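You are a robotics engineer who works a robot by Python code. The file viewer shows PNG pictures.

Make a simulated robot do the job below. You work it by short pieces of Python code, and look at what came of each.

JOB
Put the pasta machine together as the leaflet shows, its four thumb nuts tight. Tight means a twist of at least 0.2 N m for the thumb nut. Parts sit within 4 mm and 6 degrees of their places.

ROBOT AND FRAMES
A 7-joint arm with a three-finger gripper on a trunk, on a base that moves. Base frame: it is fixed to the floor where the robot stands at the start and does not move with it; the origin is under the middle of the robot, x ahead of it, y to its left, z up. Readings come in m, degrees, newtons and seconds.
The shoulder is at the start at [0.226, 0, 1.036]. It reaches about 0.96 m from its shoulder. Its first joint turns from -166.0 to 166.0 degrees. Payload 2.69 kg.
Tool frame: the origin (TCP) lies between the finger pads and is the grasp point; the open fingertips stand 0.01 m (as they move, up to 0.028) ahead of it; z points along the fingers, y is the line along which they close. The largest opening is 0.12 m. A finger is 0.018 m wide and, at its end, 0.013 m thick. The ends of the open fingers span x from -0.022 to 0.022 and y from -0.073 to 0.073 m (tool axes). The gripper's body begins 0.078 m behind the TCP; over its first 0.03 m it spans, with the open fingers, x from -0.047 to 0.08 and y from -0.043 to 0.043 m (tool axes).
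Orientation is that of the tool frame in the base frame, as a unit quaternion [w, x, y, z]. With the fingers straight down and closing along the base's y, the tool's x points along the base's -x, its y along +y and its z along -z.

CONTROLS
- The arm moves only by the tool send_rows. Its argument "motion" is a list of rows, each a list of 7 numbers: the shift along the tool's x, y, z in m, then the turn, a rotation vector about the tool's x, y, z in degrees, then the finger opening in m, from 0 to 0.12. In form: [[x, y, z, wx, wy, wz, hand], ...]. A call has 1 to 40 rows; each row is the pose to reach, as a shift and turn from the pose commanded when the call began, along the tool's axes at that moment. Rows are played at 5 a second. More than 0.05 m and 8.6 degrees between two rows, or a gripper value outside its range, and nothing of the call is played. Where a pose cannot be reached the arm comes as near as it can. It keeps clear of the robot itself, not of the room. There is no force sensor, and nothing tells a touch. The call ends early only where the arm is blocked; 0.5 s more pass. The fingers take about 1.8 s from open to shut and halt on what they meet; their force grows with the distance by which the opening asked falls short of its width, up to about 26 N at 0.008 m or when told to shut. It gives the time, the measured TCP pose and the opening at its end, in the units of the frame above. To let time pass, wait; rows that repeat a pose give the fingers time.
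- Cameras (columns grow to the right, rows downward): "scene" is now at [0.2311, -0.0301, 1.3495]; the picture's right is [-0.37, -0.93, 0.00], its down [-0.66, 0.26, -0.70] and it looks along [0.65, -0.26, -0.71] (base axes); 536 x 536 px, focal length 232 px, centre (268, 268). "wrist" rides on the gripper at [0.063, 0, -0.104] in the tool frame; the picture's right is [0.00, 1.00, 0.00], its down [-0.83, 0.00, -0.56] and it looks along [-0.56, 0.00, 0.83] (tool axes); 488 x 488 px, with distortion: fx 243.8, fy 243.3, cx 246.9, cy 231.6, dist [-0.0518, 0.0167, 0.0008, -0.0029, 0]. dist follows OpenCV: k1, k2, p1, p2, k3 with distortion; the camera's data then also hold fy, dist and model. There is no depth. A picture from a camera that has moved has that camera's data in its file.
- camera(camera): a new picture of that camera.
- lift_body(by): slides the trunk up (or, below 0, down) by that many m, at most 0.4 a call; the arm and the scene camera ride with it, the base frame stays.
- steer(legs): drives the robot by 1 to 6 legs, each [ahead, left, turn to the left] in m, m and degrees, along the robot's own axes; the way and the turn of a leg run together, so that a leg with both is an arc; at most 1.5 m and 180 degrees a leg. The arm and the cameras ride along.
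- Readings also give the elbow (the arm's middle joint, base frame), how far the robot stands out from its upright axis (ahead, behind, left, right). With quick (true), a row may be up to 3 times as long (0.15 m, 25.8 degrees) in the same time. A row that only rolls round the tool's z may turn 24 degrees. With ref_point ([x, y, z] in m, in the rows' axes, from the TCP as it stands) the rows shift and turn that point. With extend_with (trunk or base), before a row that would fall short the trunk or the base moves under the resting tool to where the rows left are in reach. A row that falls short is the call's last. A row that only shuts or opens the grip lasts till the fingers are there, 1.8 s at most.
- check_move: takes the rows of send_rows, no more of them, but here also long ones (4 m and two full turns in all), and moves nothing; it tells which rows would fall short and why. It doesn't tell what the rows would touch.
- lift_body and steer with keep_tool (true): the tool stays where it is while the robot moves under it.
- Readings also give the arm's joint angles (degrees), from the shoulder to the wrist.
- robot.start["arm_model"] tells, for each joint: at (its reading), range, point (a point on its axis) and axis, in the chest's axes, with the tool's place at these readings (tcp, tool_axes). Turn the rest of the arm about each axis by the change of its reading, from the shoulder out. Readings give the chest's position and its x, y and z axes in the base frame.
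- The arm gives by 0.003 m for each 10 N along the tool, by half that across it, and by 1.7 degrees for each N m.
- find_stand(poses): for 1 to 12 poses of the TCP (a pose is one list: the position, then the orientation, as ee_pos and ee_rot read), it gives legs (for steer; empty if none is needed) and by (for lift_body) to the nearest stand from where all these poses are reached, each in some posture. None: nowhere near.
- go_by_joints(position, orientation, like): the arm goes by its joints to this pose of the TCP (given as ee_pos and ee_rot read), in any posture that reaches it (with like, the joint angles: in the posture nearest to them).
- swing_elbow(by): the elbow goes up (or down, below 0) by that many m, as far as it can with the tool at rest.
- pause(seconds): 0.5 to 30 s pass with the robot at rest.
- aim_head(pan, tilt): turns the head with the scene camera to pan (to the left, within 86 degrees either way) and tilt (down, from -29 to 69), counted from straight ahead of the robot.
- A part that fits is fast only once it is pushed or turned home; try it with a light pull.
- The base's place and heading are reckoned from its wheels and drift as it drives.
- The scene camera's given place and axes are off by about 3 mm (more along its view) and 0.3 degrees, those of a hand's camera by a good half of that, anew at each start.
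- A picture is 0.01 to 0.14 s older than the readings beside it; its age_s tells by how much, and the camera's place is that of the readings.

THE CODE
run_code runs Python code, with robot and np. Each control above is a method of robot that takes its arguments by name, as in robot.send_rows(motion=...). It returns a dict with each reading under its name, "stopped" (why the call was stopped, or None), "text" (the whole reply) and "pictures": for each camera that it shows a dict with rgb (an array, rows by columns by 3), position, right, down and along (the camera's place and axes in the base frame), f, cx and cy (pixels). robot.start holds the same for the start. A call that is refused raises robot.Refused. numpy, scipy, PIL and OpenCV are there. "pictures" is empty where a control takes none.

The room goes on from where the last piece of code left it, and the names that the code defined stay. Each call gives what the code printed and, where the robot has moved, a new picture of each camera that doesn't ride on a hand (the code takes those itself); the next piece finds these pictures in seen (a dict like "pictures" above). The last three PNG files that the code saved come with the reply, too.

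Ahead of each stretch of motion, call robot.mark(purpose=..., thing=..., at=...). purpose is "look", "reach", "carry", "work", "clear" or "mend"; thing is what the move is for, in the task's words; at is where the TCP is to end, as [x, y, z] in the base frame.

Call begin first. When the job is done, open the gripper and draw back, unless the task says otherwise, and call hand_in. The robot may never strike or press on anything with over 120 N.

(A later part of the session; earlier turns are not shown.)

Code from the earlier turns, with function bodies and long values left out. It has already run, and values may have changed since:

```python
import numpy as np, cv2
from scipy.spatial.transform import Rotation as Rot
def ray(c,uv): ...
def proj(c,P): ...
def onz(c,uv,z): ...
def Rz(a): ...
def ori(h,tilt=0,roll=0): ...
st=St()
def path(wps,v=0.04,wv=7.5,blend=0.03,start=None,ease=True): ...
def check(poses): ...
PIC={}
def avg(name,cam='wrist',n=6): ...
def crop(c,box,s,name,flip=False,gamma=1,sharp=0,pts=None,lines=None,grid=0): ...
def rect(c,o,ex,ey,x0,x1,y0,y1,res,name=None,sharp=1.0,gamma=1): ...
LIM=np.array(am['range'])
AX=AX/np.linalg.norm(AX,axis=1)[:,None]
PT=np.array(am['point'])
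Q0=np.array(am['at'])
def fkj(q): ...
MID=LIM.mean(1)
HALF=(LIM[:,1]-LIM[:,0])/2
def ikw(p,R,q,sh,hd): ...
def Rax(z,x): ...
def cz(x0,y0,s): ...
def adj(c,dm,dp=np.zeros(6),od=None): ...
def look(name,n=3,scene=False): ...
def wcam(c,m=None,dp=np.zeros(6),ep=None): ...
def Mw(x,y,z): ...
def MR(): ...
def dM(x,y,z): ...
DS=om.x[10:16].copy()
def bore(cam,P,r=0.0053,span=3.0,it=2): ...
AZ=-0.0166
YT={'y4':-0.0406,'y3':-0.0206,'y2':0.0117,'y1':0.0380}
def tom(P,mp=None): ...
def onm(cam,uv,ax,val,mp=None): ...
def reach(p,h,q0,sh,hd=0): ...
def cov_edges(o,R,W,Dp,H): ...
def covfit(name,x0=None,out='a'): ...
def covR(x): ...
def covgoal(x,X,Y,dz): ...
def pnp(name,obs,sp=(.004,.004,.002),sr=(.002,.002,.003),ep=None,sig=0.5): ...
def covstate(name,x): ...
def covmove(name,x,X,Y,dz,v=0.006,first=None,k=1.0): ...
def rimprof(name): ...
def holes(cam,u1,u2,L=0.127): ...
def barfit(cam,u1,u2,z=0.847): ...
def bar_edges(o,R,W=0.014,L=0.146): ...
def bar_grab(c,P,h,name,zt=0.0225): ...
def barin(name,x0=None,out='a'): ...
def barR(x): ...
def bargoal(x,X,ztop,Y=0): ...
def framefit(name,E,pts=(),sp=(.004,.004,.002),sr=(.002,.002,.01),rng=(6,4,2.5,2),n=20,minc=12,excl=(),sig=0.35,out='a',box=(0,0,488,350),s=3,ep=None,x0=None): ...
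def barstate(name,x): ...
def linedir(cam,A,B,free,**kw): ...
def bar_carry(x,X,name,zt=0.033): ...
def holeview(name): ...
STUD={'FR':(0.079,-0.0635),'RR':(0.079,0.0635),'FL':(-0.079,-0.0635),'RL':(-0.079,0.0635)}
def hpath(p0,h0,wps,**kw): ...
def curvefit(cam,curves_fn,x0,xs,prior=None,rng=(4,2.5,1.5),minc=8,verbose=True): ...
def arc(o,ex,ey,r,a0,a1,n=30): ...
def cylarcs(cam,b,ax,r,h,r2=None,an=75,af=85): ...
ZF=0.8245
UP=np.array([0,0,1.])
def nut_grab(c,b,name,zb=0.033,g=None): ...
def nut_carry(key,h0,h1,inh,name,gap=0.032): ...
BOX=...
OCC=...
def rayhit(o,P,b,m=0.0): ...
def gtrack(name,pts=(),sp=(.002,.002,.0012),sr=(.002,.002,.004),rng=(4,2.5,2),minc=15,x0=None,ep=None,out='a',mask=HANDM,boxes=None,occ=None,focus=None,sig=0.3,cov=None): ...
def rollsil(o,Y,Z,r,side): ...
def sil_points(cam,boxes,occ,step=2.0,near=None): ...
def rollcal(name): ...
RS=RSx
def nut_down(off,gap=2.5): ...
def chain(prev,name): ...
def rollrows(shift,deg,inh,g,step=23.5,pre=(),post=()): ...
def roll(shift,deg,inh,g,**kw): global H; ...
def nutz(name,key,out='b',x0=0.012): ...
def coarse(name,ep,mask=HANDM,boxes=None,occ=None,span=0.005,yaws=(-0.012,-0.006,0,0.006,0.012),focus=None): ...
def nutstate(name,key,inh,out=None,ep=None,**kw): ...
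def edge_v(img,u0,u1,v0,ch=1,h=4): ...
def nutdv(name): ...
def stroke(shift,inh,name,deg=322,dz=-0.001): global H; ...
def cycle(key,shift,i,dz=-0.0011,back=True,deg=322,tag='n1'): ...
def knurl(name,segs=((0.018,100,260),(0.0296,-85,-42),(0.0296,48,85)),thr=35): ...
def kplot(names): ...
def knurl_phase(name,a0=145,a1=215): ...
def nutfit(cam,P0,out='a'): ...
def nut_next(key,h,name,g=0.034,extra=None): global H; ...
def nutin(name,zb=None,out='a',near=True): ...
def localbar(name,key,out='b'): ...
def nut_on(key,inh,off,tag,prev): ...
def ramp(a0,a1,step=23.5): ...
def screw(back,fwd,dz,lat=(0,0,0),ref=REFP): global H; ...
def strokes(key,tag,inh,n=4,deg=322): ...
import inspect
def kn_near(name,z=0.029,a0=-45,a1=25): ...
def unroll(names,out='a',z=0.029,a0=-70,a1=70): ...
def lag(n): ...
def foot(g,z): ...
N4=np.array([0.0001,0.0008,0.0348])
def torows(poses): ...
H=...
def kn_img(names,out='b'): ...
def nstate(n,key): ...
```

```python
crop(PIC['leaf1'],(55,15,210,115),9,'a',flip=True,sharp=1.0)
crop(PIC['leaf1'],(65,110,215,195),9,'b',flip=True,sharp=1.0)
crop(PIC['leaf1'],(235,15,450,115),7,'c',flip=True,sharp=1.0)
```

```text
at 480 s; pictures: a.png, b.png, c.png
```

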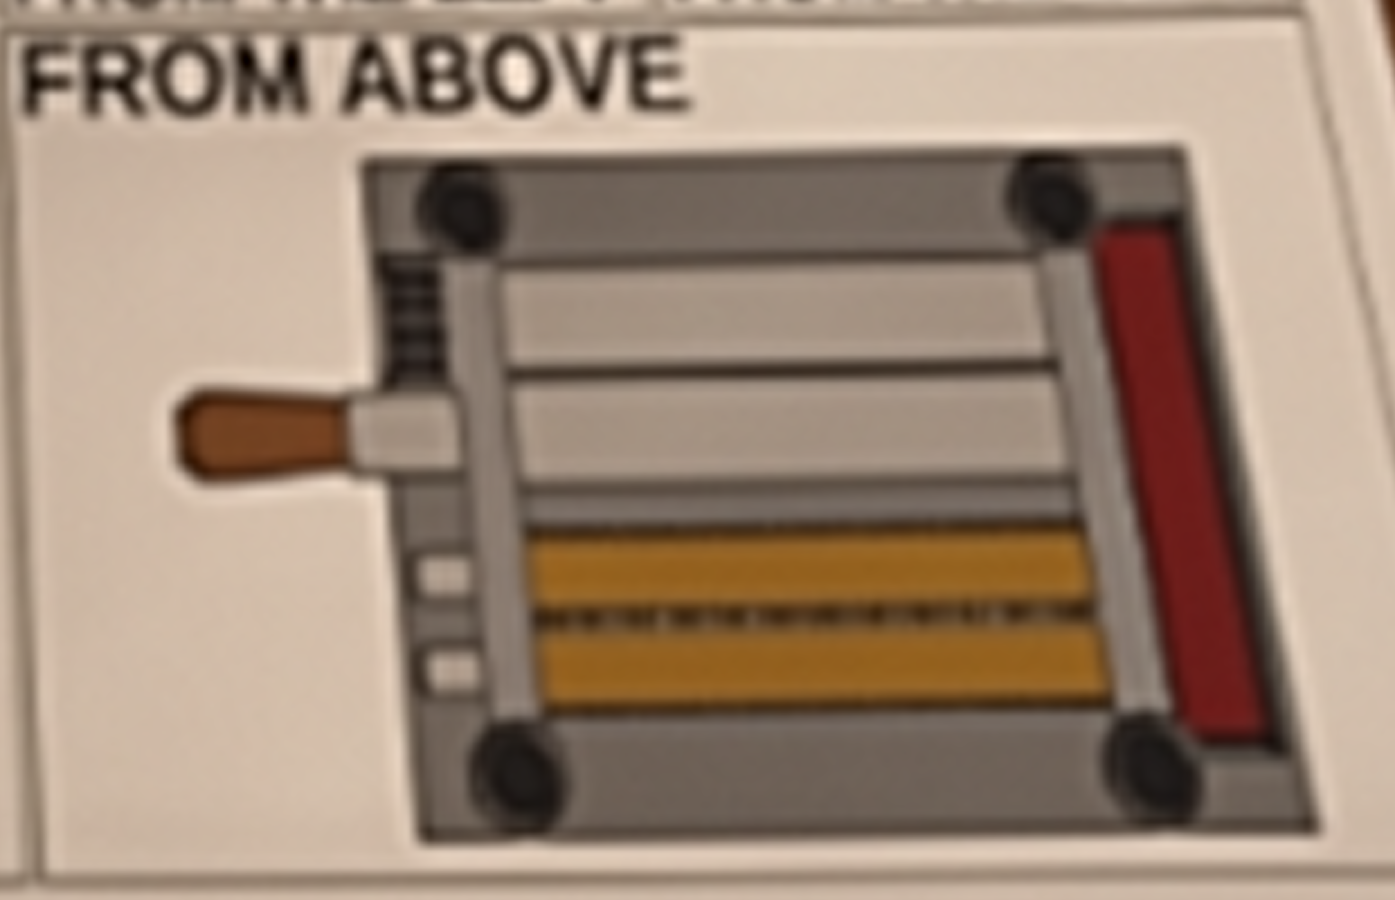

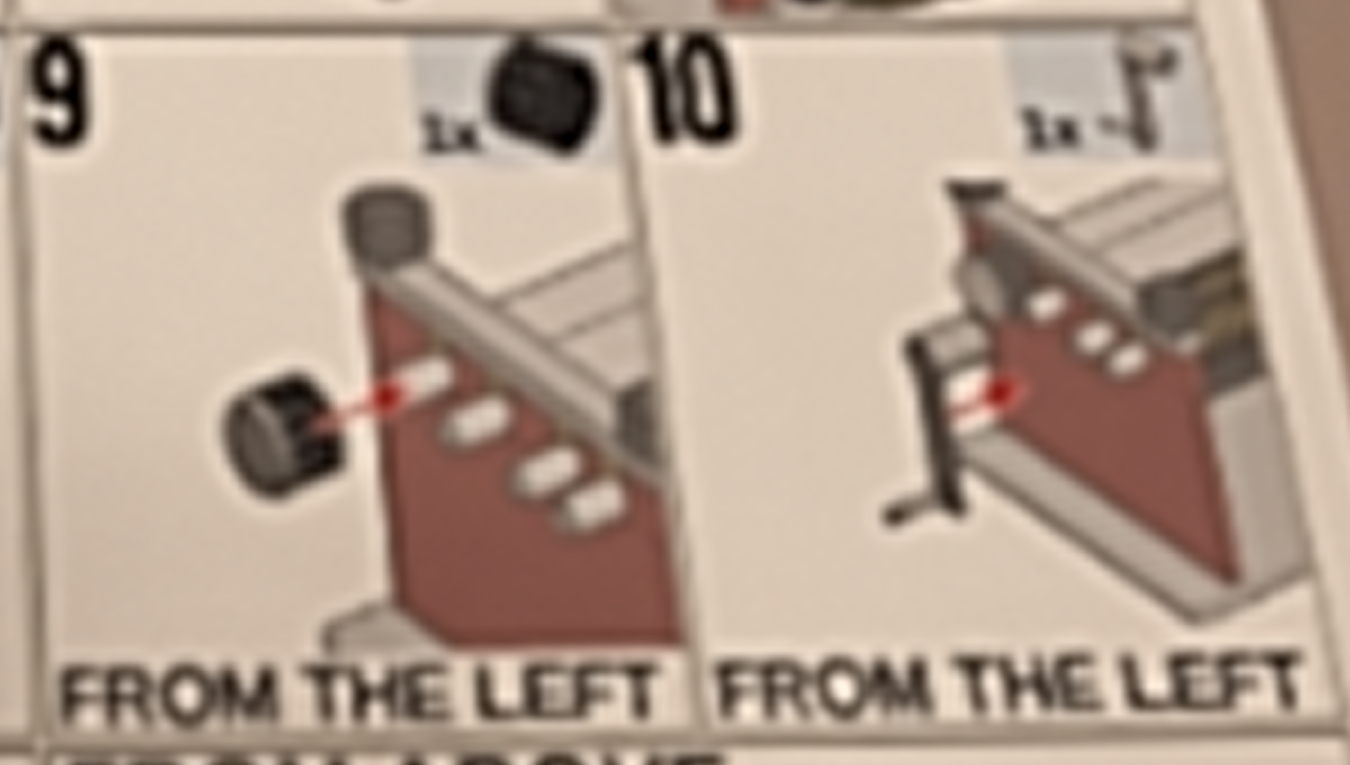

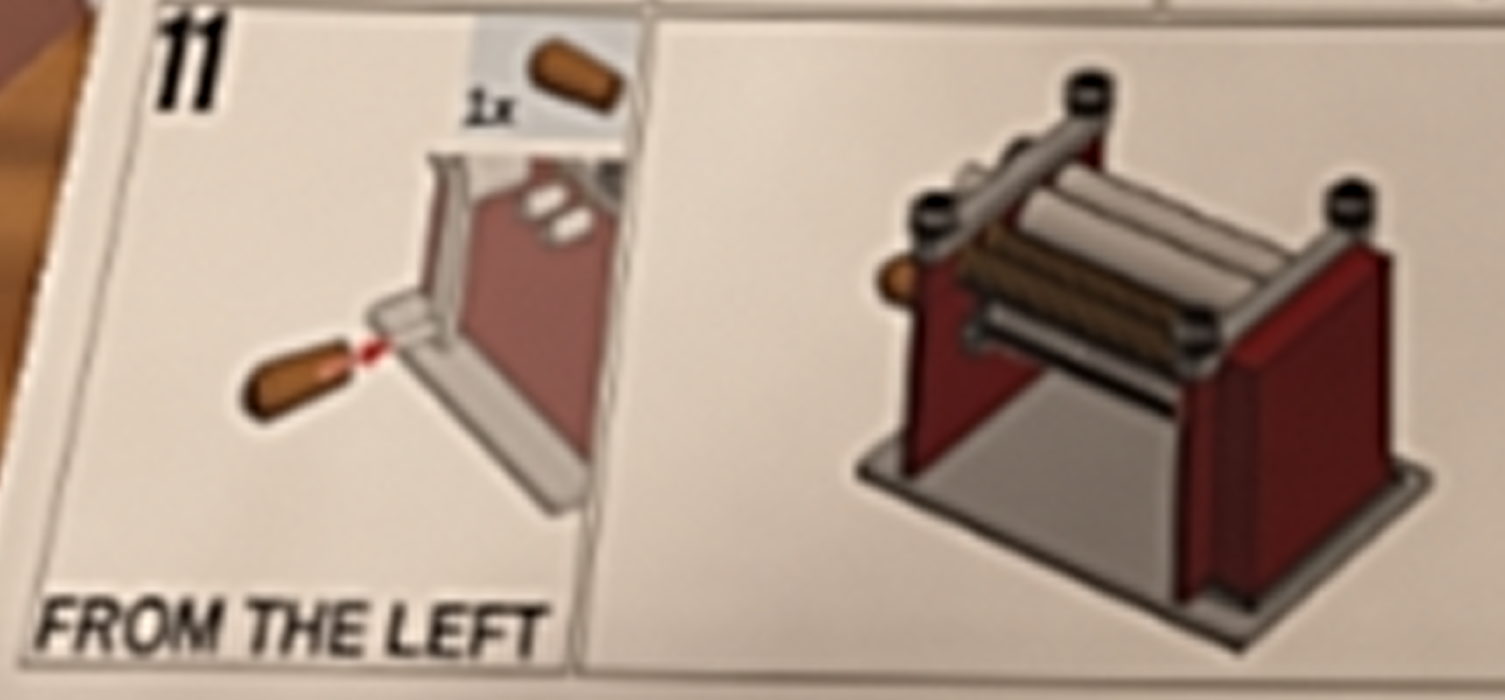

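```python
sc=avg('sE','scene',n=4);S=adj(sc,DS)
for k,uv,z in [('room corner',(76,266),0),('left wall',(0,334),0),('door foot',(112,272),0),('table FL',(81,314),0.82),('table RL',(186,208),0.82)]:
    print(k,onz(S,uv,z))
cam=PIC['n4t5']['cam']
for uv in [(122,215),(190,112),(260,5)]:
    P=onz(cam,uv,0.82);print('table edge',P,tom(P)*1000)
crop(sc,(0,0,268,380),3,'a',grid=20,gamma=0.7)
print(LIM,PT,AX,Q0)
```

```text
room corner [1.3231 1.3929 0.    ]
left wall [0.7349 1.4657 0.    ]
door foot [1.3072 1.0758 0.    ]
table FL [0.5715 0.2439 0.82  ]
table RL [1.0684 0.1562 0.82  ]
table edge [0.5872 0.2569 0.82  ] [ -96.949 -231.653 -111.979]
table edge [0.731  0.2206 0.82  ] [-134.1616  -88.0607 -111.979 ]
table edge [0.8297 0.1973 0.82  ] [-161.2166    9.6661 -111.979 ]
[[-164.  164.]
 [ -66.  124.]
 [-147.  147.]
 [   2.  147.]
 [-164.  164.]
 [-115.  115.]
 [-172.  172.]] [[ 0.1     0.      0.1   ]
 [ 0.1     0.      0.    ]
 [ 0.1985 -0.0155  0.0415]
 [ 0.4159 -0.0782  0.158 ]
 [ 0.3517 -0.1636  0.2136]
 [ 0.1682 -0.3084  0.2865]
 [ 0.1682 -0.3084  0.2165]] [[ 0.      0.     -1.    ]
 [-0.1552 -0.9879  0.    ]
 [ 0.9119 -0.1432  0.3846]
 [ 0.2111 -0.6398 -0.7389]
 [-0.7494 -0.5913  0.2979]
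 [ 0.6194 -0.7851  0.    ]
 [-0.0001 -0.0001 -1.    ]] [  8.93 112.62  53.18 118.96  50.72 107.32  38.27]
at 480 s; pictures: a.png
```

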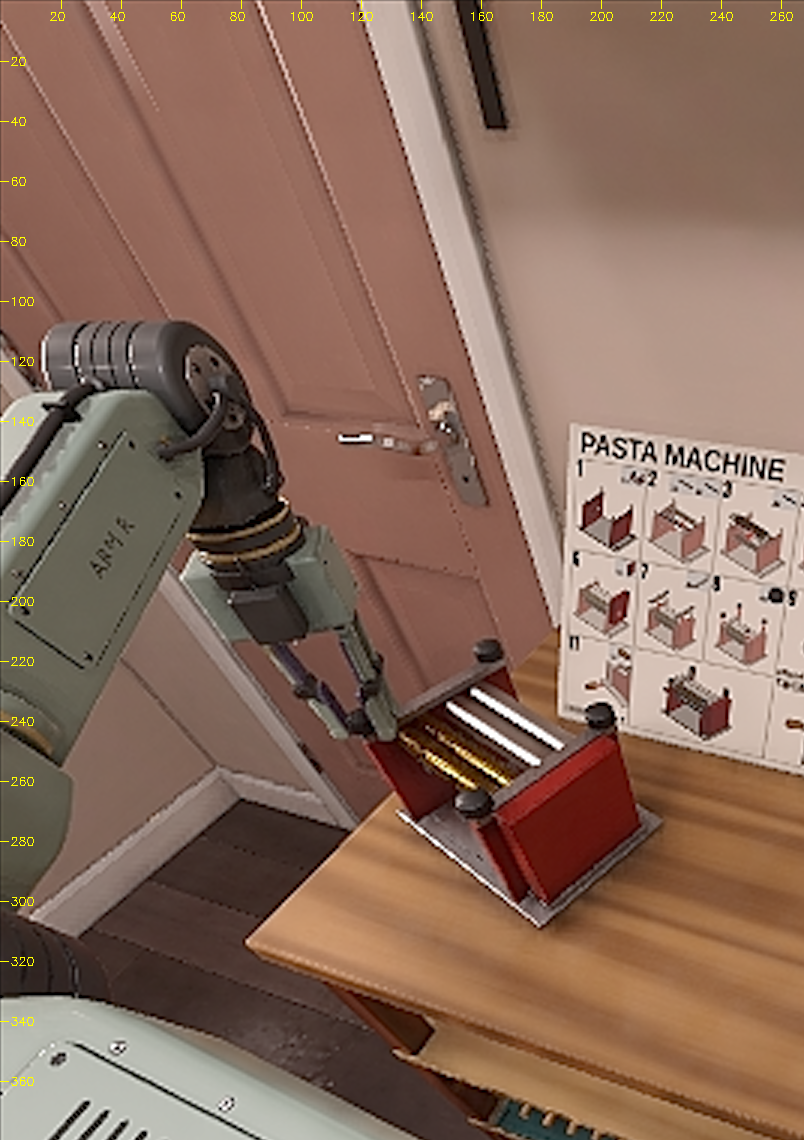

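```python
wn=np.array([np.cos(np.radians(-9.5)),np.sin(np.radians(-9.5)),0]);wd=wn@np.array([1.323,1.393,0]);print('wall',wd,wn@np.array([1.0684,0.1562,0]),wn@np.array([1.307,1.076,0]))
for uv,off in [((113,146),0.06),((143,148),0.06),((150,147),0.0)]:
    o,d=ray(S,uv);print('handle',o+d*((wd-off)-wn@o)/(wn@d))
Xm=MR()[:,0];Ym=MR()[:,1]
RD=Rax(Xm,-Ym);RC=Rax(Xm,UP)
POS={'dial':[(Mw(-0.150,0.038,AZ),RD),(Mw(-0.118,0.038,AZ),RD)],'crank':[(Mw(-0.165,0.0117,AZ),RC),(Mw(-0.133,0.0117,AZ),RC)],'grip':[(Mw(-0.215,0.0117,AZ-0.07),RC),(Mw(-0.168,0.0117,AZ-0.07),RC)]}
rng_=np.random.default_rng(0)
def sols(p,R,sh,hd,n=14):
    out=[]
    for i in range(n):
        q0=MID+HALF*rng_.uniform(-.8,.8,7);q,e,ps=ikw(p,R,q0,sh,hd)
        if e<0.001 and not any(np.abs(q-o[0]).max()<25 for o in out): out.append((q,ps))
    return out
for sh in [(0.38,0.15),(0.42,0.3),(0.45,0.45)]:
    print(sh)
    for k in ['dial','grip']:
        for q,ps in sols(*POS[k][0],np.r_[sh,1.036],0,n=24): print('  ',k,np.round(q).astype(int),'margin',round((HALF-np.abs(q-MID)).min()),'elbow',np.round(ps[3],2),'j6',np.round(ps[5],2))
```

```text
wall 1.074944535869833 1.0279671006469402 1.1114840573030724
handle [1.0908 0.3689 1.0328]
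handle [1.0699 0.2438 1.041 ]
handle [1.1335 0.2608 1.0193]
(0.38, 0.15)
   dial [ -51   95  119   68  -10  106 -155] margin 9 elbow [0.63 0.41 1.05] j6 [0.96 0.38 0.92]
   dial [ -52   61   63   68 -147 -113  -11] margin 2 elbow [0.6  0.38 0.87] j6 [0.96 0.38 0.92]
   dial [ -47  102  131   68  161 -108   33] margin 3 elbow [0.64 0.39 1.09] j6 [0.96 0.38 0.92]
   dial [ 129  -60 -119   68 -145 -114  -12] margin 1 elbow [0.6  0.38 0.87] j6 [0.96 0.38 0.92]
(0.42, 0.3)
   dial [ 131  -50 -116   89 -139  -95  -19] margin 16 elbow [0.63 0.5  0.82] j6 [0.96 0.38 0.92]
   dial [ -43   44   52   89 -132 -100  -25] margin 15 elbow [0.63 0.46 0.79] j6 [0.96 0.38 0.92]
   dial [-37  39  42  89  53 105 151] margin 10 elbow [0.63 0.43 0.77] j6 [0.96 0.38 0.92]
   dial [-43 107 129  89 155 -86  37] margin 9 elbow [0.7  0.52 1.12] j6 [0.96 0.38 0.92]
   dial [ -50   94  112   89   -7   82 -158] margin 14 elbow [0.67 0.56 1.05] j6 [0.96 0.38 0.92]
   grip [-56  58  80  79  33 100  87] margin 15 elbow [0.62 0.54 0.85] j6 [0.97 0.45 0.85]
   grip [ -52   47   64   79 -136 -107 -101] margin 8 elbow [0.61 0.5  0.8 ] j6 [0.97 0.45 0.85]
   grip [ 126  -51 -110   79 -139 -104  -98] margin 11 elbow [0.62 0.51 0.82] j6 [0.97 0.45 0.85]
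   grip [-43 100 136  79 160 -95 -48] margin 4 elbow [0.7  0.53 1.07] j6 [0.97 0.45 0.85]
   grip [-43  39  44  79  55 115  71] margin 0 elbow [0.62 0.45 0.77] j6 [0.97 0.45 0.85]
(0.45, 0.45)
   dial [ 143  -48 -113   97 -132  -78  -22] margin 18 elbow [0.69 0.59 0.81] j6 [0.96 0.38 0.92]
   dial [  -4   29   16   97 -107 -101  -36] margin 14 elbow [0.66 0.46 0.74] j6 [0.96 0.38 0.92]
   dial [ -34   43   60   97 -127  -82  -26] margin 33 elbow [0.68 0.57 0.79] j6 [0.96 0.38 0.92]
   dial [-22  34  40  97  64  92 148] margin 23 elbow [0.67 0.51 0.75] j6 [0.96 0.38 0.92]
   dial [-31 107 126  97 148 -69  39] margin 16 elbow [0.77 0.6  1.12] j6 [0.96 0.38 0.92]
   grip [-33 102 134  91 152 -76 -46] margin 12 elbow [0.76 0.63 1.08] j6 [0.97 0.45 0.85]
   grip [ 134  -45 -108   91 -133  -87 -103] margin 21 elbow [0.65 0.62 0.79] j6 [0.97 0.45 0.85]
   grip [ 132  -49 -103   91   43   84   80] margin 17 elbow [0.66 0.63 0.8 ] j6 [0.97 0.45 0.85]
   grip [-47  77 106  91   8  72 106] margin 41 elbow [0.71 0.68 0.95] j6 [0.97 0.45 0.85]
   grip [-36  33  50  91  60  98  69] margin 17 elbow [0.64 0.55 0.74] j6 [0.97 0.45 0.85]
   grip [ -45   41   68   91 -129  -90 -106] margin 25 elbow [0.65 0.6  0.78] j6 [0.97 0.45 0.85]
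   grip [ -30   30   41   91 -116 -102 -113] margin 13 elbow [0.64 0.53 0.74] j6 [0.97 0.45 0.85]
   grip [-49  57  86  91  34  79  86] margin 36 elbow [0.67 0.66 0.84] j6 [0.97 0.45 0.85]
at 480 s; pictures: none, as the robot has not moved
```

```python
def swing_scan(p,R,sh,hd=0,seed=None):
    "all postures along the self-motion (limits ignored), elbow-left family"
    Rb=Rz(hd);ch=np.array(sh)-Rb@np.array([0.1,0,0]);pl=Rb.T@(p-ch);Rl=Rb.T@R
    def solve(q):
        for i in range(40):
            pp,RR,ps,J=fkj(q);e=np.r_[pl-pp,Rot.from_matrix(Rl@RR.T).as_rotvec()]
            if np.linalg.norm(e)<1e-6: break
            dq=J.T@np.linalg.solve(J@J.T+1e-5*np.eye(6),e);dq*=min(1,0.3/np.abs(dq).max());q=q+np.degrees(dq)
        return q,ps@Rb.T+ch,J,np.linalg.norm(e)
    q0,ps,J,e=solve(np.array(seed,float));out=[(q0,ps,e)]
    for sg in(1,-1):
        q=q0.copy();pn=None
        for k in range(28):
            n=np.linalg.svd(fkj(q)[3])[2][-1]
            n=n*(sg*np.sign(n[2]) if pn is None else np.sign(n@pn));pn=n
            q,ps,J,e=solve(q+n*7);out.append((q,ps,e))
    return sorted(out,key=lambda o:o[0][2])
wrap=lambda a:(a+180)%360-180
def both(q):
    a=q.copy();a[4]=wrap(a[4]);a[6]=wrap(a[6]);b=a.copy();b[4]=wrap(a[4]+180);b[5]=-a[5];b[6]=wrap(a[6]+180)
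    return (a,b) if a[5]>0 else (b,a)
mg=lambda q:round((HALF-np.abs(q-MID)).min())
for sh in [(0.43,0.36),(0.44,0.44)]:
  for k in ['dial','crank']:
    print(sh,k)
    for q,ps,e in swing_scan(*POS[k][0],np.r_[sh,1.036],seed=[-45,60,80,89,30,90,100])[::5]:
        if not 30<q[2]<140: continue
        o,f=both(q);print('  elbow',np.round(ps[3],2),'orig',np.round(o).astype(int),mg(o),'flip',np.round(f[4:]).astype(int),mg(f))
```

```text
(0.43, 0.36) dial
  elbow [0.65 0.49 0.78] orig [-37  40  50  93  53  96 152] 19 flip [-127  -96  -28] 19
  elbow [0.66 0.55 0.83] orig [-47  54  71  93  39  85 163] 9 flip [-141  -85  -17] 23
  elbow [0.67 0.6  0.91] orig [-50  70  89  93  20  76 178] -6 flip [-160  -76   -2] 4
  elbow [0.69 0.61 1.01] orig [ -48   87  104   93    0   74 -165] 7 flip [180 -74  15] -16
  elbow [0.71 0.58 1.09] orig [ -42  102  121   93  -20   76 -149] 22 flip [160 -76  31] 4
  elbow [0.73 0.52 1.16] orig [ -31  114  139   93  -38   84 -134] 8 flip [142 -84  46] 8
(0.43, 0.36) crank
  elbow [0.63 0.5  0.77] orig [-42  39  52  96  52  97  61] 18 flip [-128  -97 -119] 18
  elbow [0.64 0.57 0.83] orig [-52  53  73  96  38  86  73] 29 flip [-142  -86 -107] 22
  elbow [0.65 0.62 0.91] orig [-55  70  90  96  20  78  88] 37 flip [-160  -78  -92] 4
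  elbow [0.67 0.63 1.01] orig [-53  87 105  96   1  75 105] 37 flip [-179  -75  -75] -15
  elbow [0.7 0.6 1.1] orig [-46 103 121  96 -19  77 122] 21 flip [161 -77 -58] 3
  elbow [0.72 0.53 1.17] orig [-35 115 140  96 -36  85 137] 7 flip [144 -85 -43] 7
(0.44, 0.44) dial
  elbow [0.67 0.54 0.77] orig [-30  40  51  95  57  87 152] 20 flip [-123  -87  -28] 28
  elbow [0.69 0.6  0.83] orig [-39  53  72  95  41  76 162] 10 flip [-139  -76  -18] 25
  elbow [0.71 0.64 0.91] orig [-42  69  89  95  22  67 177] -5 flip [-158  -67   -3] 6
  elbow [0.73 0.65 1.  ] orig [ -41   85  103   95    0   64 -166] 6 flip [180 -64  14] -16
  elbow [0.75 0.62 1.08] orig [ -35  100  118   95  -22   67 -149] 23 flip [158 -67  31] 6
  elbow [0.76 0.56 1.15] orig [ -25  113  135   95  -41   76 -135] 11 flip [139 -76  45] 11
(0.44, 0.44) crank
  elbow [0.65 0.55 0.77] orig [-35  38  54  99  56  89  61] 26 flip [-124  -89 -119] 26
  elbow [0.67 0.62 0.82] orig [-45  53  74  99  41  77  72] 38 flip [-139  -77 -108] 25
  elbow [0.69 0.66 0.91] orig [-48  69  90  99  22  68  87] 47 flip [-158  -68  -93] 6
  elbow [0.72 0.67 1.  ] orig [-46  85 104  99   1  65 104] 39 flip [-179  -65  -76] -15
  elbow [0.73 0.64 1.09] orig [-40 101 118  99 -20  68 122] 23 flip [160 -68 -58] 4
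  elbow [0.75 0.59 1.16] orig [-30 114 135  99 -39  76 137] 10 flip [141 -76 -43] 10
at 480 s; pictures: none, as the robot has not moved
```

```python
shA=np.array([0.330,-0.290,0]);
def at_stand(sh): return shA-np.r_[sh[:2],0]
for sh in [(0.43,0.36),(0.44,0.44)]:
  o=at_stand(sh)
  for k,hc in [('dial',-28.7),('crank',-118.7)]:
    (p1,R1),(p2,R2)=POS[k]
    # carry pose ahead of the shoulder, then swing to horizontal
    pc=np.array([0.80,0.36,1.0])+o
    hs=hpath(st.p,H,[(st.p+[0,0,0.05],H,None,0.05),(pc,hc+(0 if k=='crank' else -60),None,0.05)],wv=20)
    ps=path([(p1+o+dM(-0.03,0,0.03),R1,None,0.05),(p1+o,R1,None,0.05),(p2+o,R2,None,0.05)],start=hs[-1],wv=8)
    print(sh,k,len(hs),len(ps));r=check(hs+ps)
print(H)
```

```text
(0.43, 0.36) dial 11 16
every row is in reach
(0.43, 0.36) crank 11 25
would fall short: row 23, 24, 25, 26, 27, 28, 29, 30, 31 (row 23: joint 5, 6 at its end (1 is at the shoulder); short by 0.003 m and 4.0 degrees; another posture of the arm reaches the last pose; with extend_with the robot looks for a place from which the rows are in reach)
(0.44, 0.44) dial 13 16
every row is in reach
(0.44, 0.44) crank 13 25
every row is in reach
-154
at 480 s; pictures: scene
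```

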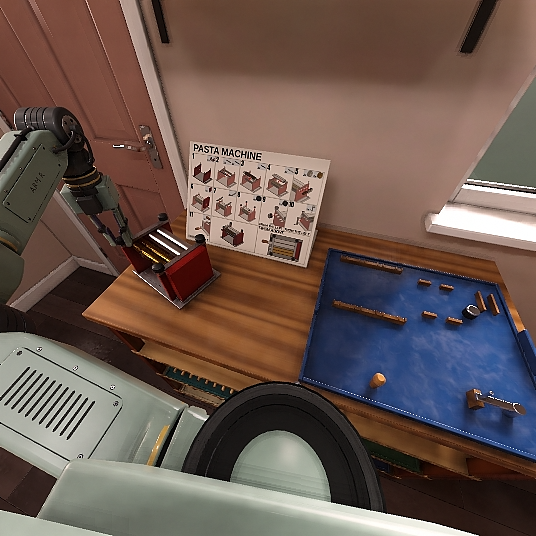

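```python
for n in ['b1a','b2a','gb1a','gb1b','gw2a','n3a','n3b','n1a','n2a','tray1','cv1']:
    c_=PIC[n];print(n,np.round(c_['ee_p'],3),np.round(proj(wcam(c_),np.array([[0.721,-0.741,0.84],[0.497,-0.72,0.856],[0.512,-0.472,0.867]])),0).tolist())
crop(PIC['n3a'],(0,100,180,235),7,'a',grid=10,gamma=0.7,sharp=0.6)
crop(PIC['n3b'],(0,100,180,270),6,'b',grid=10,gamma=0.7,sharp=0.6)
```

```text
b1a [ 0.748 -0.641  0.936] [[117.0, 151.0], [-4281.0, -8611.0], [99909.0, -211068.0]]
b2a [ 0.74  -0.696  0.899] [[175.0, 163.0], [-58998.0, -196828.0], [1519354206717.0, -2035834519804.0]]
gb1a [ 0.516 -0.551  0.95 ] [[202.0, 338.0], [85.0, 229.0], [340.0, 109.0]]
gb1b [ 0.519 -0.548  0.878] [[190.0, 390.0], [26.0, 282.0], [382.0, 128.0]]
gw2a [ 0.596 -0.701  0.88 ] [[272.0, 318.0], [86.0, 35.0], [69407.0, -72518.0]]
n3a [ 0.495 -0.599  0.886] [[65.0, 342.0], [29.0, 149.0], [414.0, 270.0]]
n3b [ 0.494 -0.6    0.859] [[50.0, 367.0], [-15.0, 166.0], [442.0, 302.0]]
n1a [ 0.622 -0.535  0.884] [[-77.0, 216.0], [-7681.0, -9990.0], [493.0, 15.0]]
n2a [ 0.543 -0.61   0.886] [[106.0, 335.0], [26.0, 93.0], [502.0, 174.0]]
tray1 [ 0.452 -0.5    1.022] [[141.0, 312.0], [80.0, 209.0], [277.0, 191.0]]
cv1 [ 0.755 -0.808  0.972] [[286.0, 205.0], [504.0, 198.0], [434.0, 343.0]]
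at 480 s; pictures: a.png, b.png
```

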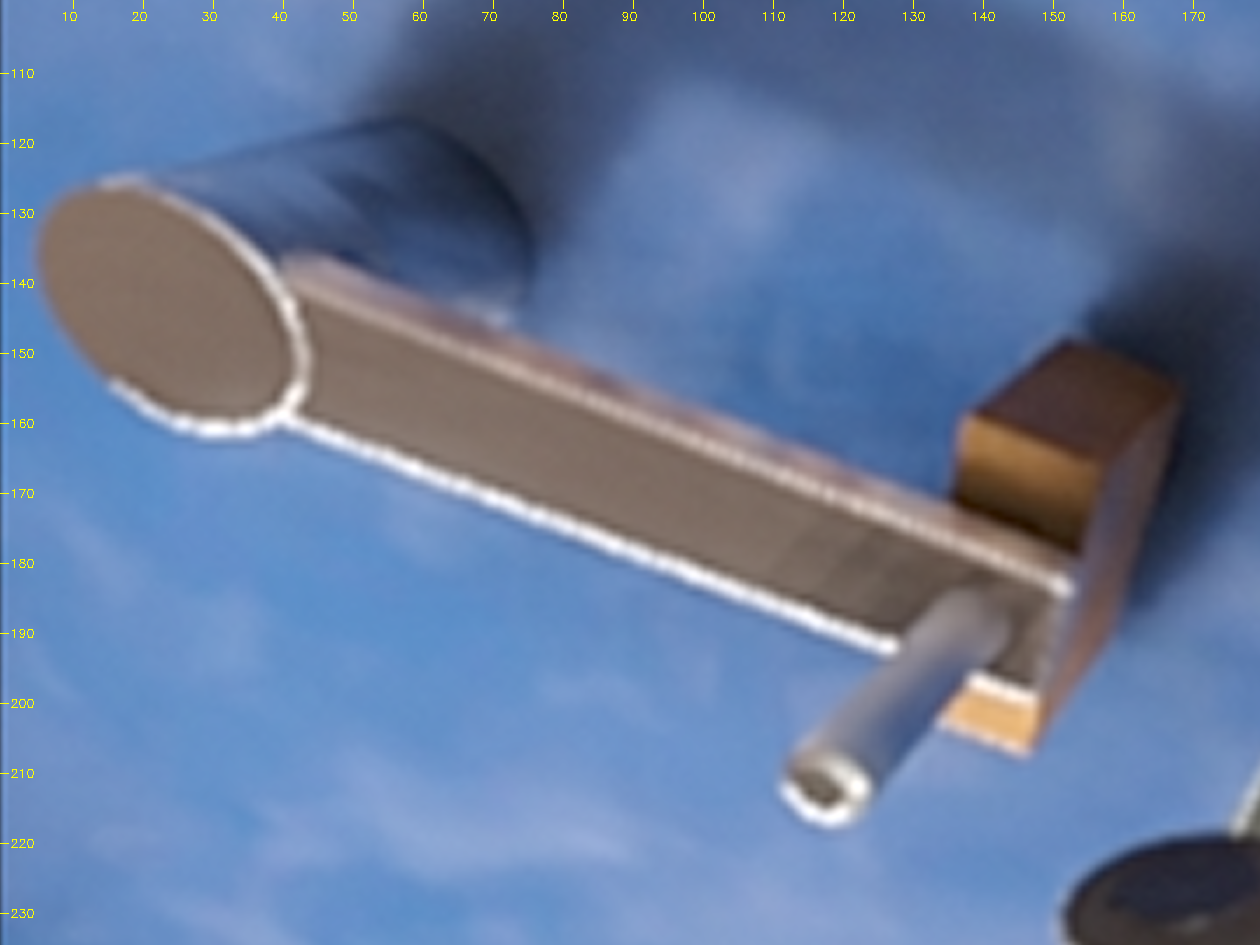

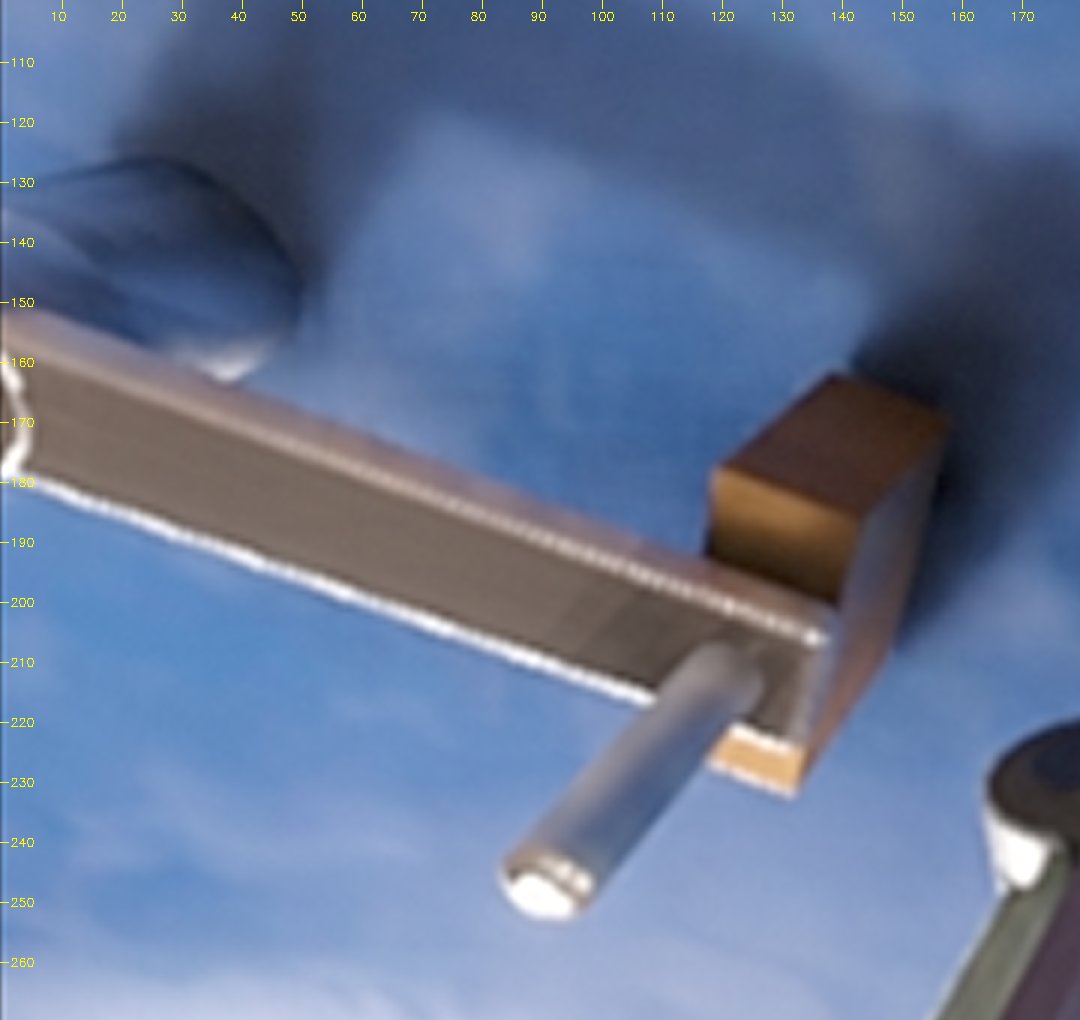

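```python
cam=wcam(PIC['n3a'])
def hub(x):
    b=np.array([x[0],x[1],ZF]);e=cam['position']-b;e[2]=0;e/=np.linalg.norm(e);g=np.cross(UP,e)
    return [arc(b,e,g,x[2],-80,50),arc(b+UP*x[3],-e,g,x[2],-100,100)]
p=onz(cam,(24.5,143.5),ZF+0.029);x,L=curvefit(cam,hub,[p[0],p[1],0.0095,0.029],[.001]*4,rng=(4,2.5,1.5));print('hub',x);HUB=x
zt=ZF+x[3]
for k,uv in [('pin base',(138,189)),('corner1',(152.5,183)),('corner2',(147.5,199.5)),('e1',(60,147.7)),('e2',(60,166.5))]:
    P=onz(cam,uv,zt-0.0003);d=(P-np.r_[x[:2],0])[:2];print(k,P,np.linalg.norm(d),np.degrees(np.arctan2(d[1],d[0])))
pb=onz(cam,(138,189),zt-0.0003)
for z in (0.018,0.02,0.022,0.024,0.026,0.028,0.03): print(z,(onz(cam,(117.5,212.5),zt+z)-pb)[:2]*1000,(onz(wcam(PIC['n3b']),(91.5,248),zt+z)-pb)[:2]*1000)
crop(cam,(0,100,180,235),7,'a',grid=10,gamma=0.7,sharp=0.6,lines=L)
crop(PIC['b2a'],(130,115,220,205),8,'b',grid=10,gamma=0.6,sharp=0.6)
crop(PIC['n3a'],(360,210,445,290),8,'c',grid=10,gamma=0.7,sharp=0.6)
```

```text
pts 56 of 60 med 0.31 [0.02, -0.03]
hub [ 0.4943 -0.7215  0.009   0.0323]
pin base [ 0.5059 -0.6603  0.8565] 0.062197116391595995 79.303626244147
corner1 [ 0.4998 -0.6522  0.8565] 0.06948268254161617 85.46658055001787
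corner2 [ 0.5115 -0.6545  0.8565] 0.06907855401547844 75.63182917757281
e1 [ 0.4917 -0.7025  0.8565] 0.019106963774896187 97.84152494694783
e2 [ 0.503  -0.7041  0.8565] 0.019432661661615638 63.564117888733854
0.018 [ 6.9612 -4.0889] [10.0527 -5.0322]
0.02 [ 5.5647 -3.1977] [ 8.1362 -3.854 ]
0.022 [ 4.1682 -2.3064] [ 6.2196 -2.6758]
0.024 [ 2.7717 -1.4152] [ 4.3031 -1.4975]
0.026 [ 1.3752 -0.5239] [ 2.3865 -0.3193]
0.028 [-0.0213  0.3673] [0.47   0.8589]
0.03 [-1.4177  1.2585] [-1.4466  2.0372]
at 480 s; pictures: a.png, b.png, c.png
```

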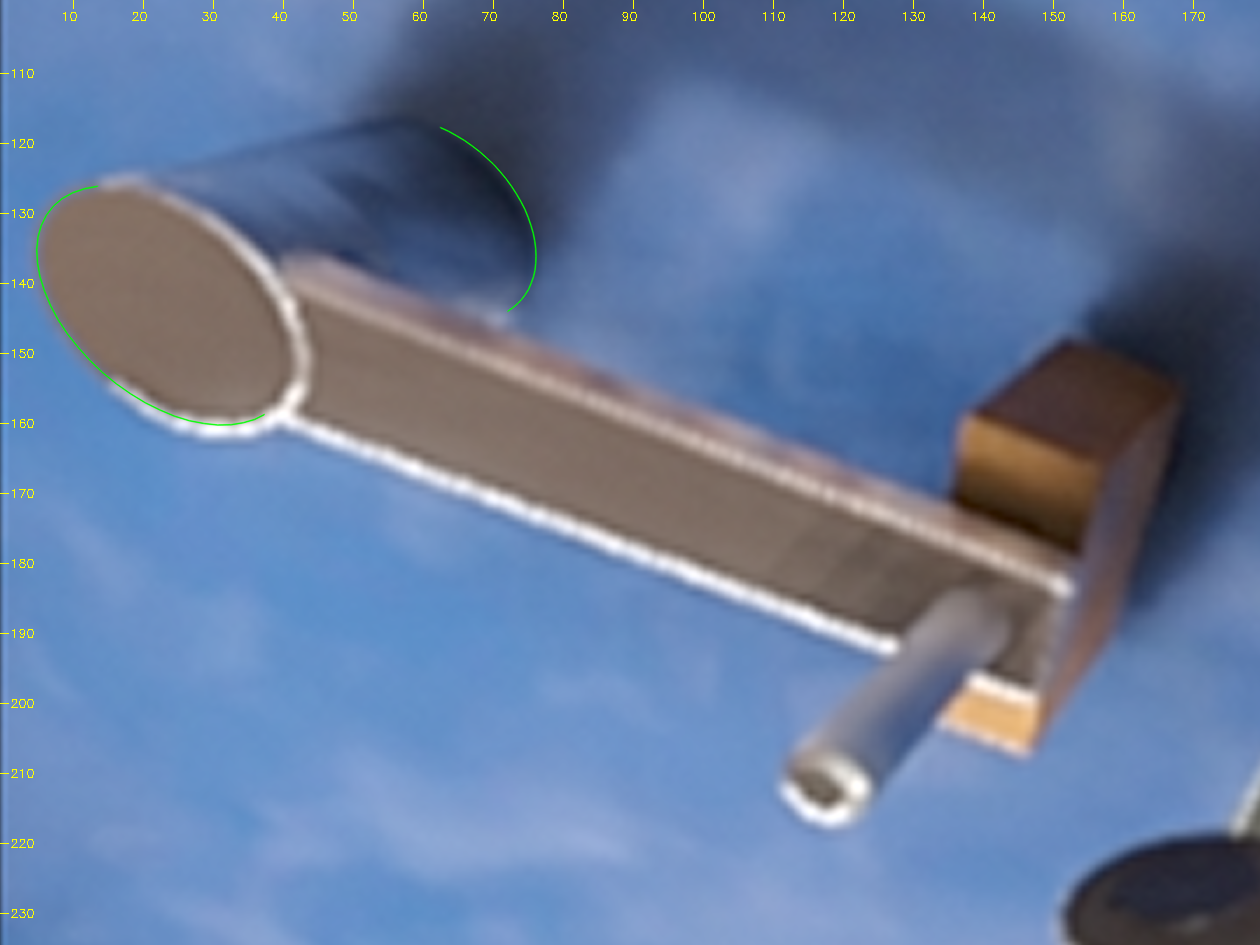

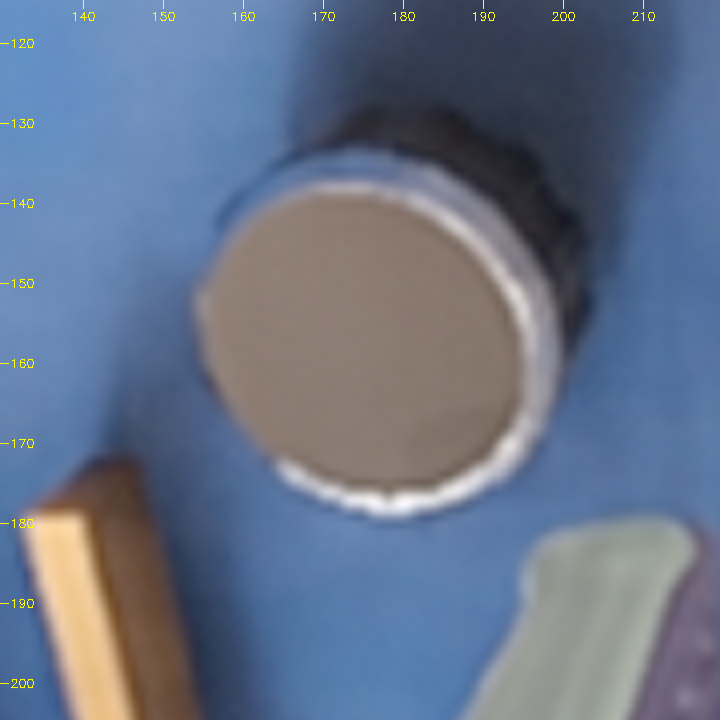

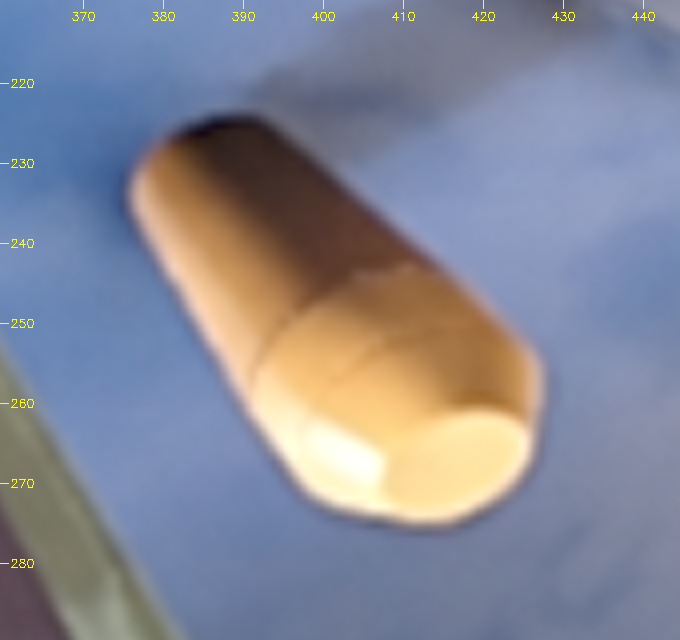

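```python
def dialcurves(cam,x,zf=ZF):
    b=np.array([x[0],x[1],zf]);e=cam['position']-b;e[2]=0;e/=np.linalg.norm(e);g=np.cross(UP,e)
    return [arc(b,e,g,x[2],-65,65),arc(b+UP*x[3],e,g,x[4],-75,75),arc(b+UP*x[5],-e,g,x[6],-85,85)]
for n in ['b2a','b1a']:
    cam=wcam(PIC[n]);u={'b2a':(174.5,157.5),'b1a':(114,148)}[n]
    p=onz(cam,u,ZF+0.019);x0=[0.7213,-0.7395,0.015,0.0145,0.014,0.019,0.013]
    x0[:2]=p[:2]
    x,L=curvefit(cam,lambda x:dialcurves(cam,x),x0,[.001]*7,prior=[.005,.005,.001,.003,.001,.003,.001],rng=(3,2,1.5));print(n,x)
    u=proj(cam,np.array([[x[0],x[1],0.835]]))[0];crop(cam,(u[0]-45,u[1]-45,u[0]+45,u[1]+45),8,{'b2a':'a','b1a':'b'}[n],grid=10,gamma=0.6,sharp=0.6,lines=L)
cam=wcam(PIC['n3a'])
def gripc(x):
    b=np.array([x[0],x[1],ZF]);e=cam['position']-b;e[2]=0;e/=np.linalg.norm(e);g=np.cross(UP,e)
    return [arc(b,e,g,x[2],-65,65),arc(b+UP*x[3],e,g,x[4],-75,75),arc(b+UP*x[5],e,g,x[6],-75,75),arc(b+UP*x[7],e,g,x[8],-170,170)]
p=onz(cam,(416.3,267.8),ZF+0.045);print(p)
x0=[p[0],p[1],0.008,0.028,0.0105,0.038,0.010,0.045,0.006]
x,L=curvefit(cam,gripc,x0,[.001]*9,prior=[.005,.005]+[.002]*7,rng=(3,2,1.5),minc=4);print(x)
crop(cam,(360,210,445,290),8,'c',grid=10,gamma=0.7,sharp=0.6,lines=L)
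```

```text
pts 83 of 90 med 0.33 [0.08, -0.02, -0.01]
b2a [ 0.7164 -0.7374  0.0151  0.0164  0.0144  0.0217  0.0127]
pts 86 of 90 med 0.22 [-0.01, 0.03, -0.01]
b1a [ 0.7157 -0.7381  0.0148  0.016   0.0141  0.0211  0.0133]
[ 0.5085 -0.4742  0.8695]
pts 100 of 120 med 0.2 [0.01, 0.08, -0.08, 0.05]
[ 0.5092 -0.4732  0.0082  0.0298  0.0109  0.0401  0.011   0.0442  0.0064]
at 480 s; pictures: a.png, b.png, c.png
```

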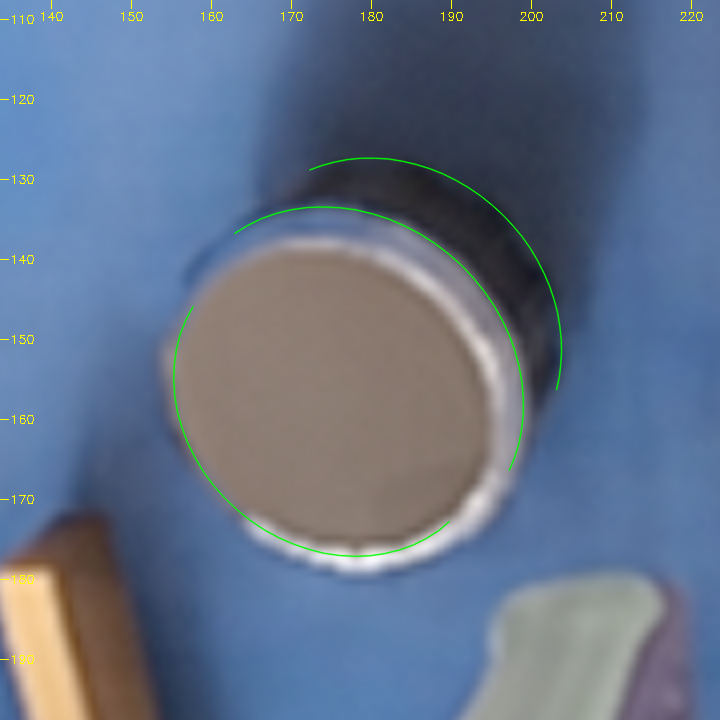

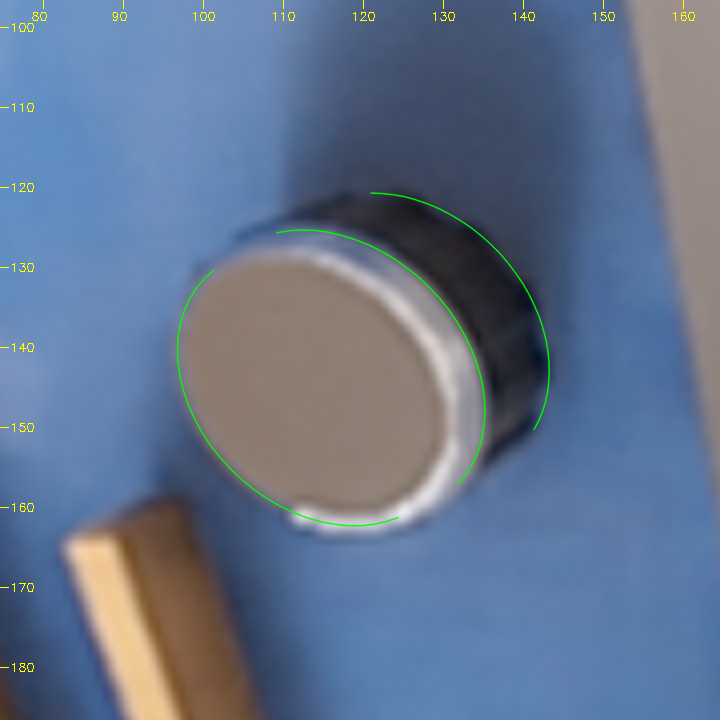

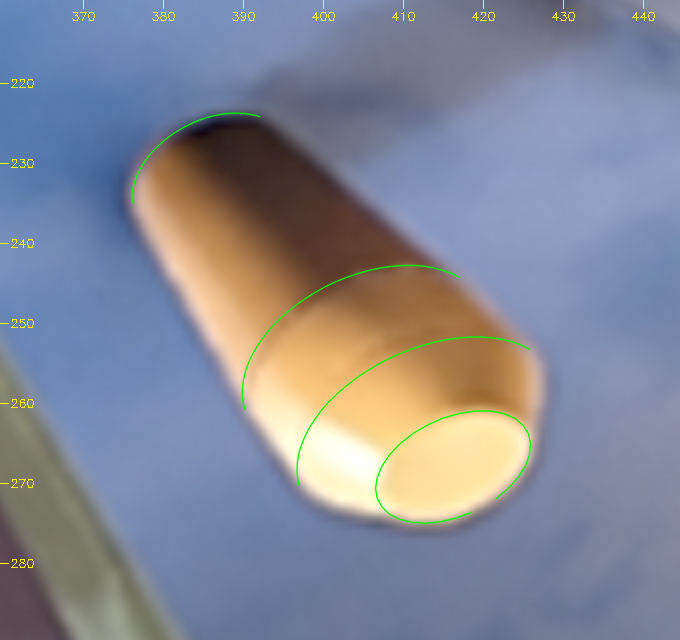

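```python
def footprint(b,h,g,z):
    R=ori(h);out=[]
    for x0,x1,y0,y1 in[(4,22,g/2,g/2+13),(-22,-4,g/2,g/2+13),(-9,9,-g/2-13,-g/2)]:
        P=np.array([[x0,y0],[x1,y0],[x1,y1],[x0,y1],[x0,y0]])*0.001
        W=np.array([b+R@np.r_[p+[0.0002,-0.0008],0] for p in P]);W[:,2]=z
        out.append(np.vstack([np.linspace(W[i],W[i+1],10) for i in range(4)]))
    return out
cam=wcam(PIC['b1a']);crop(cam,(0,40,260,300),4,'a',grid=20,gamma=0.7,lines=footprint(np.array([0.7157,-0.7381,0]),-28.7,42,0.835))
crop(S,(400,265,520,345),9,'b',grid=10,gamma=0.7,sharp=0.5,lines=footprint(np.array([0.721,-0.741,0]),-28.7,42,0.835)+[arc(np.array([0.721,-0.741,ZF+0.021]),np.array([1,0,0]),np.array([0,1,0]),0.0135,0,360)])
```

```text
at 480 s; pictures: a.png, b.png
```

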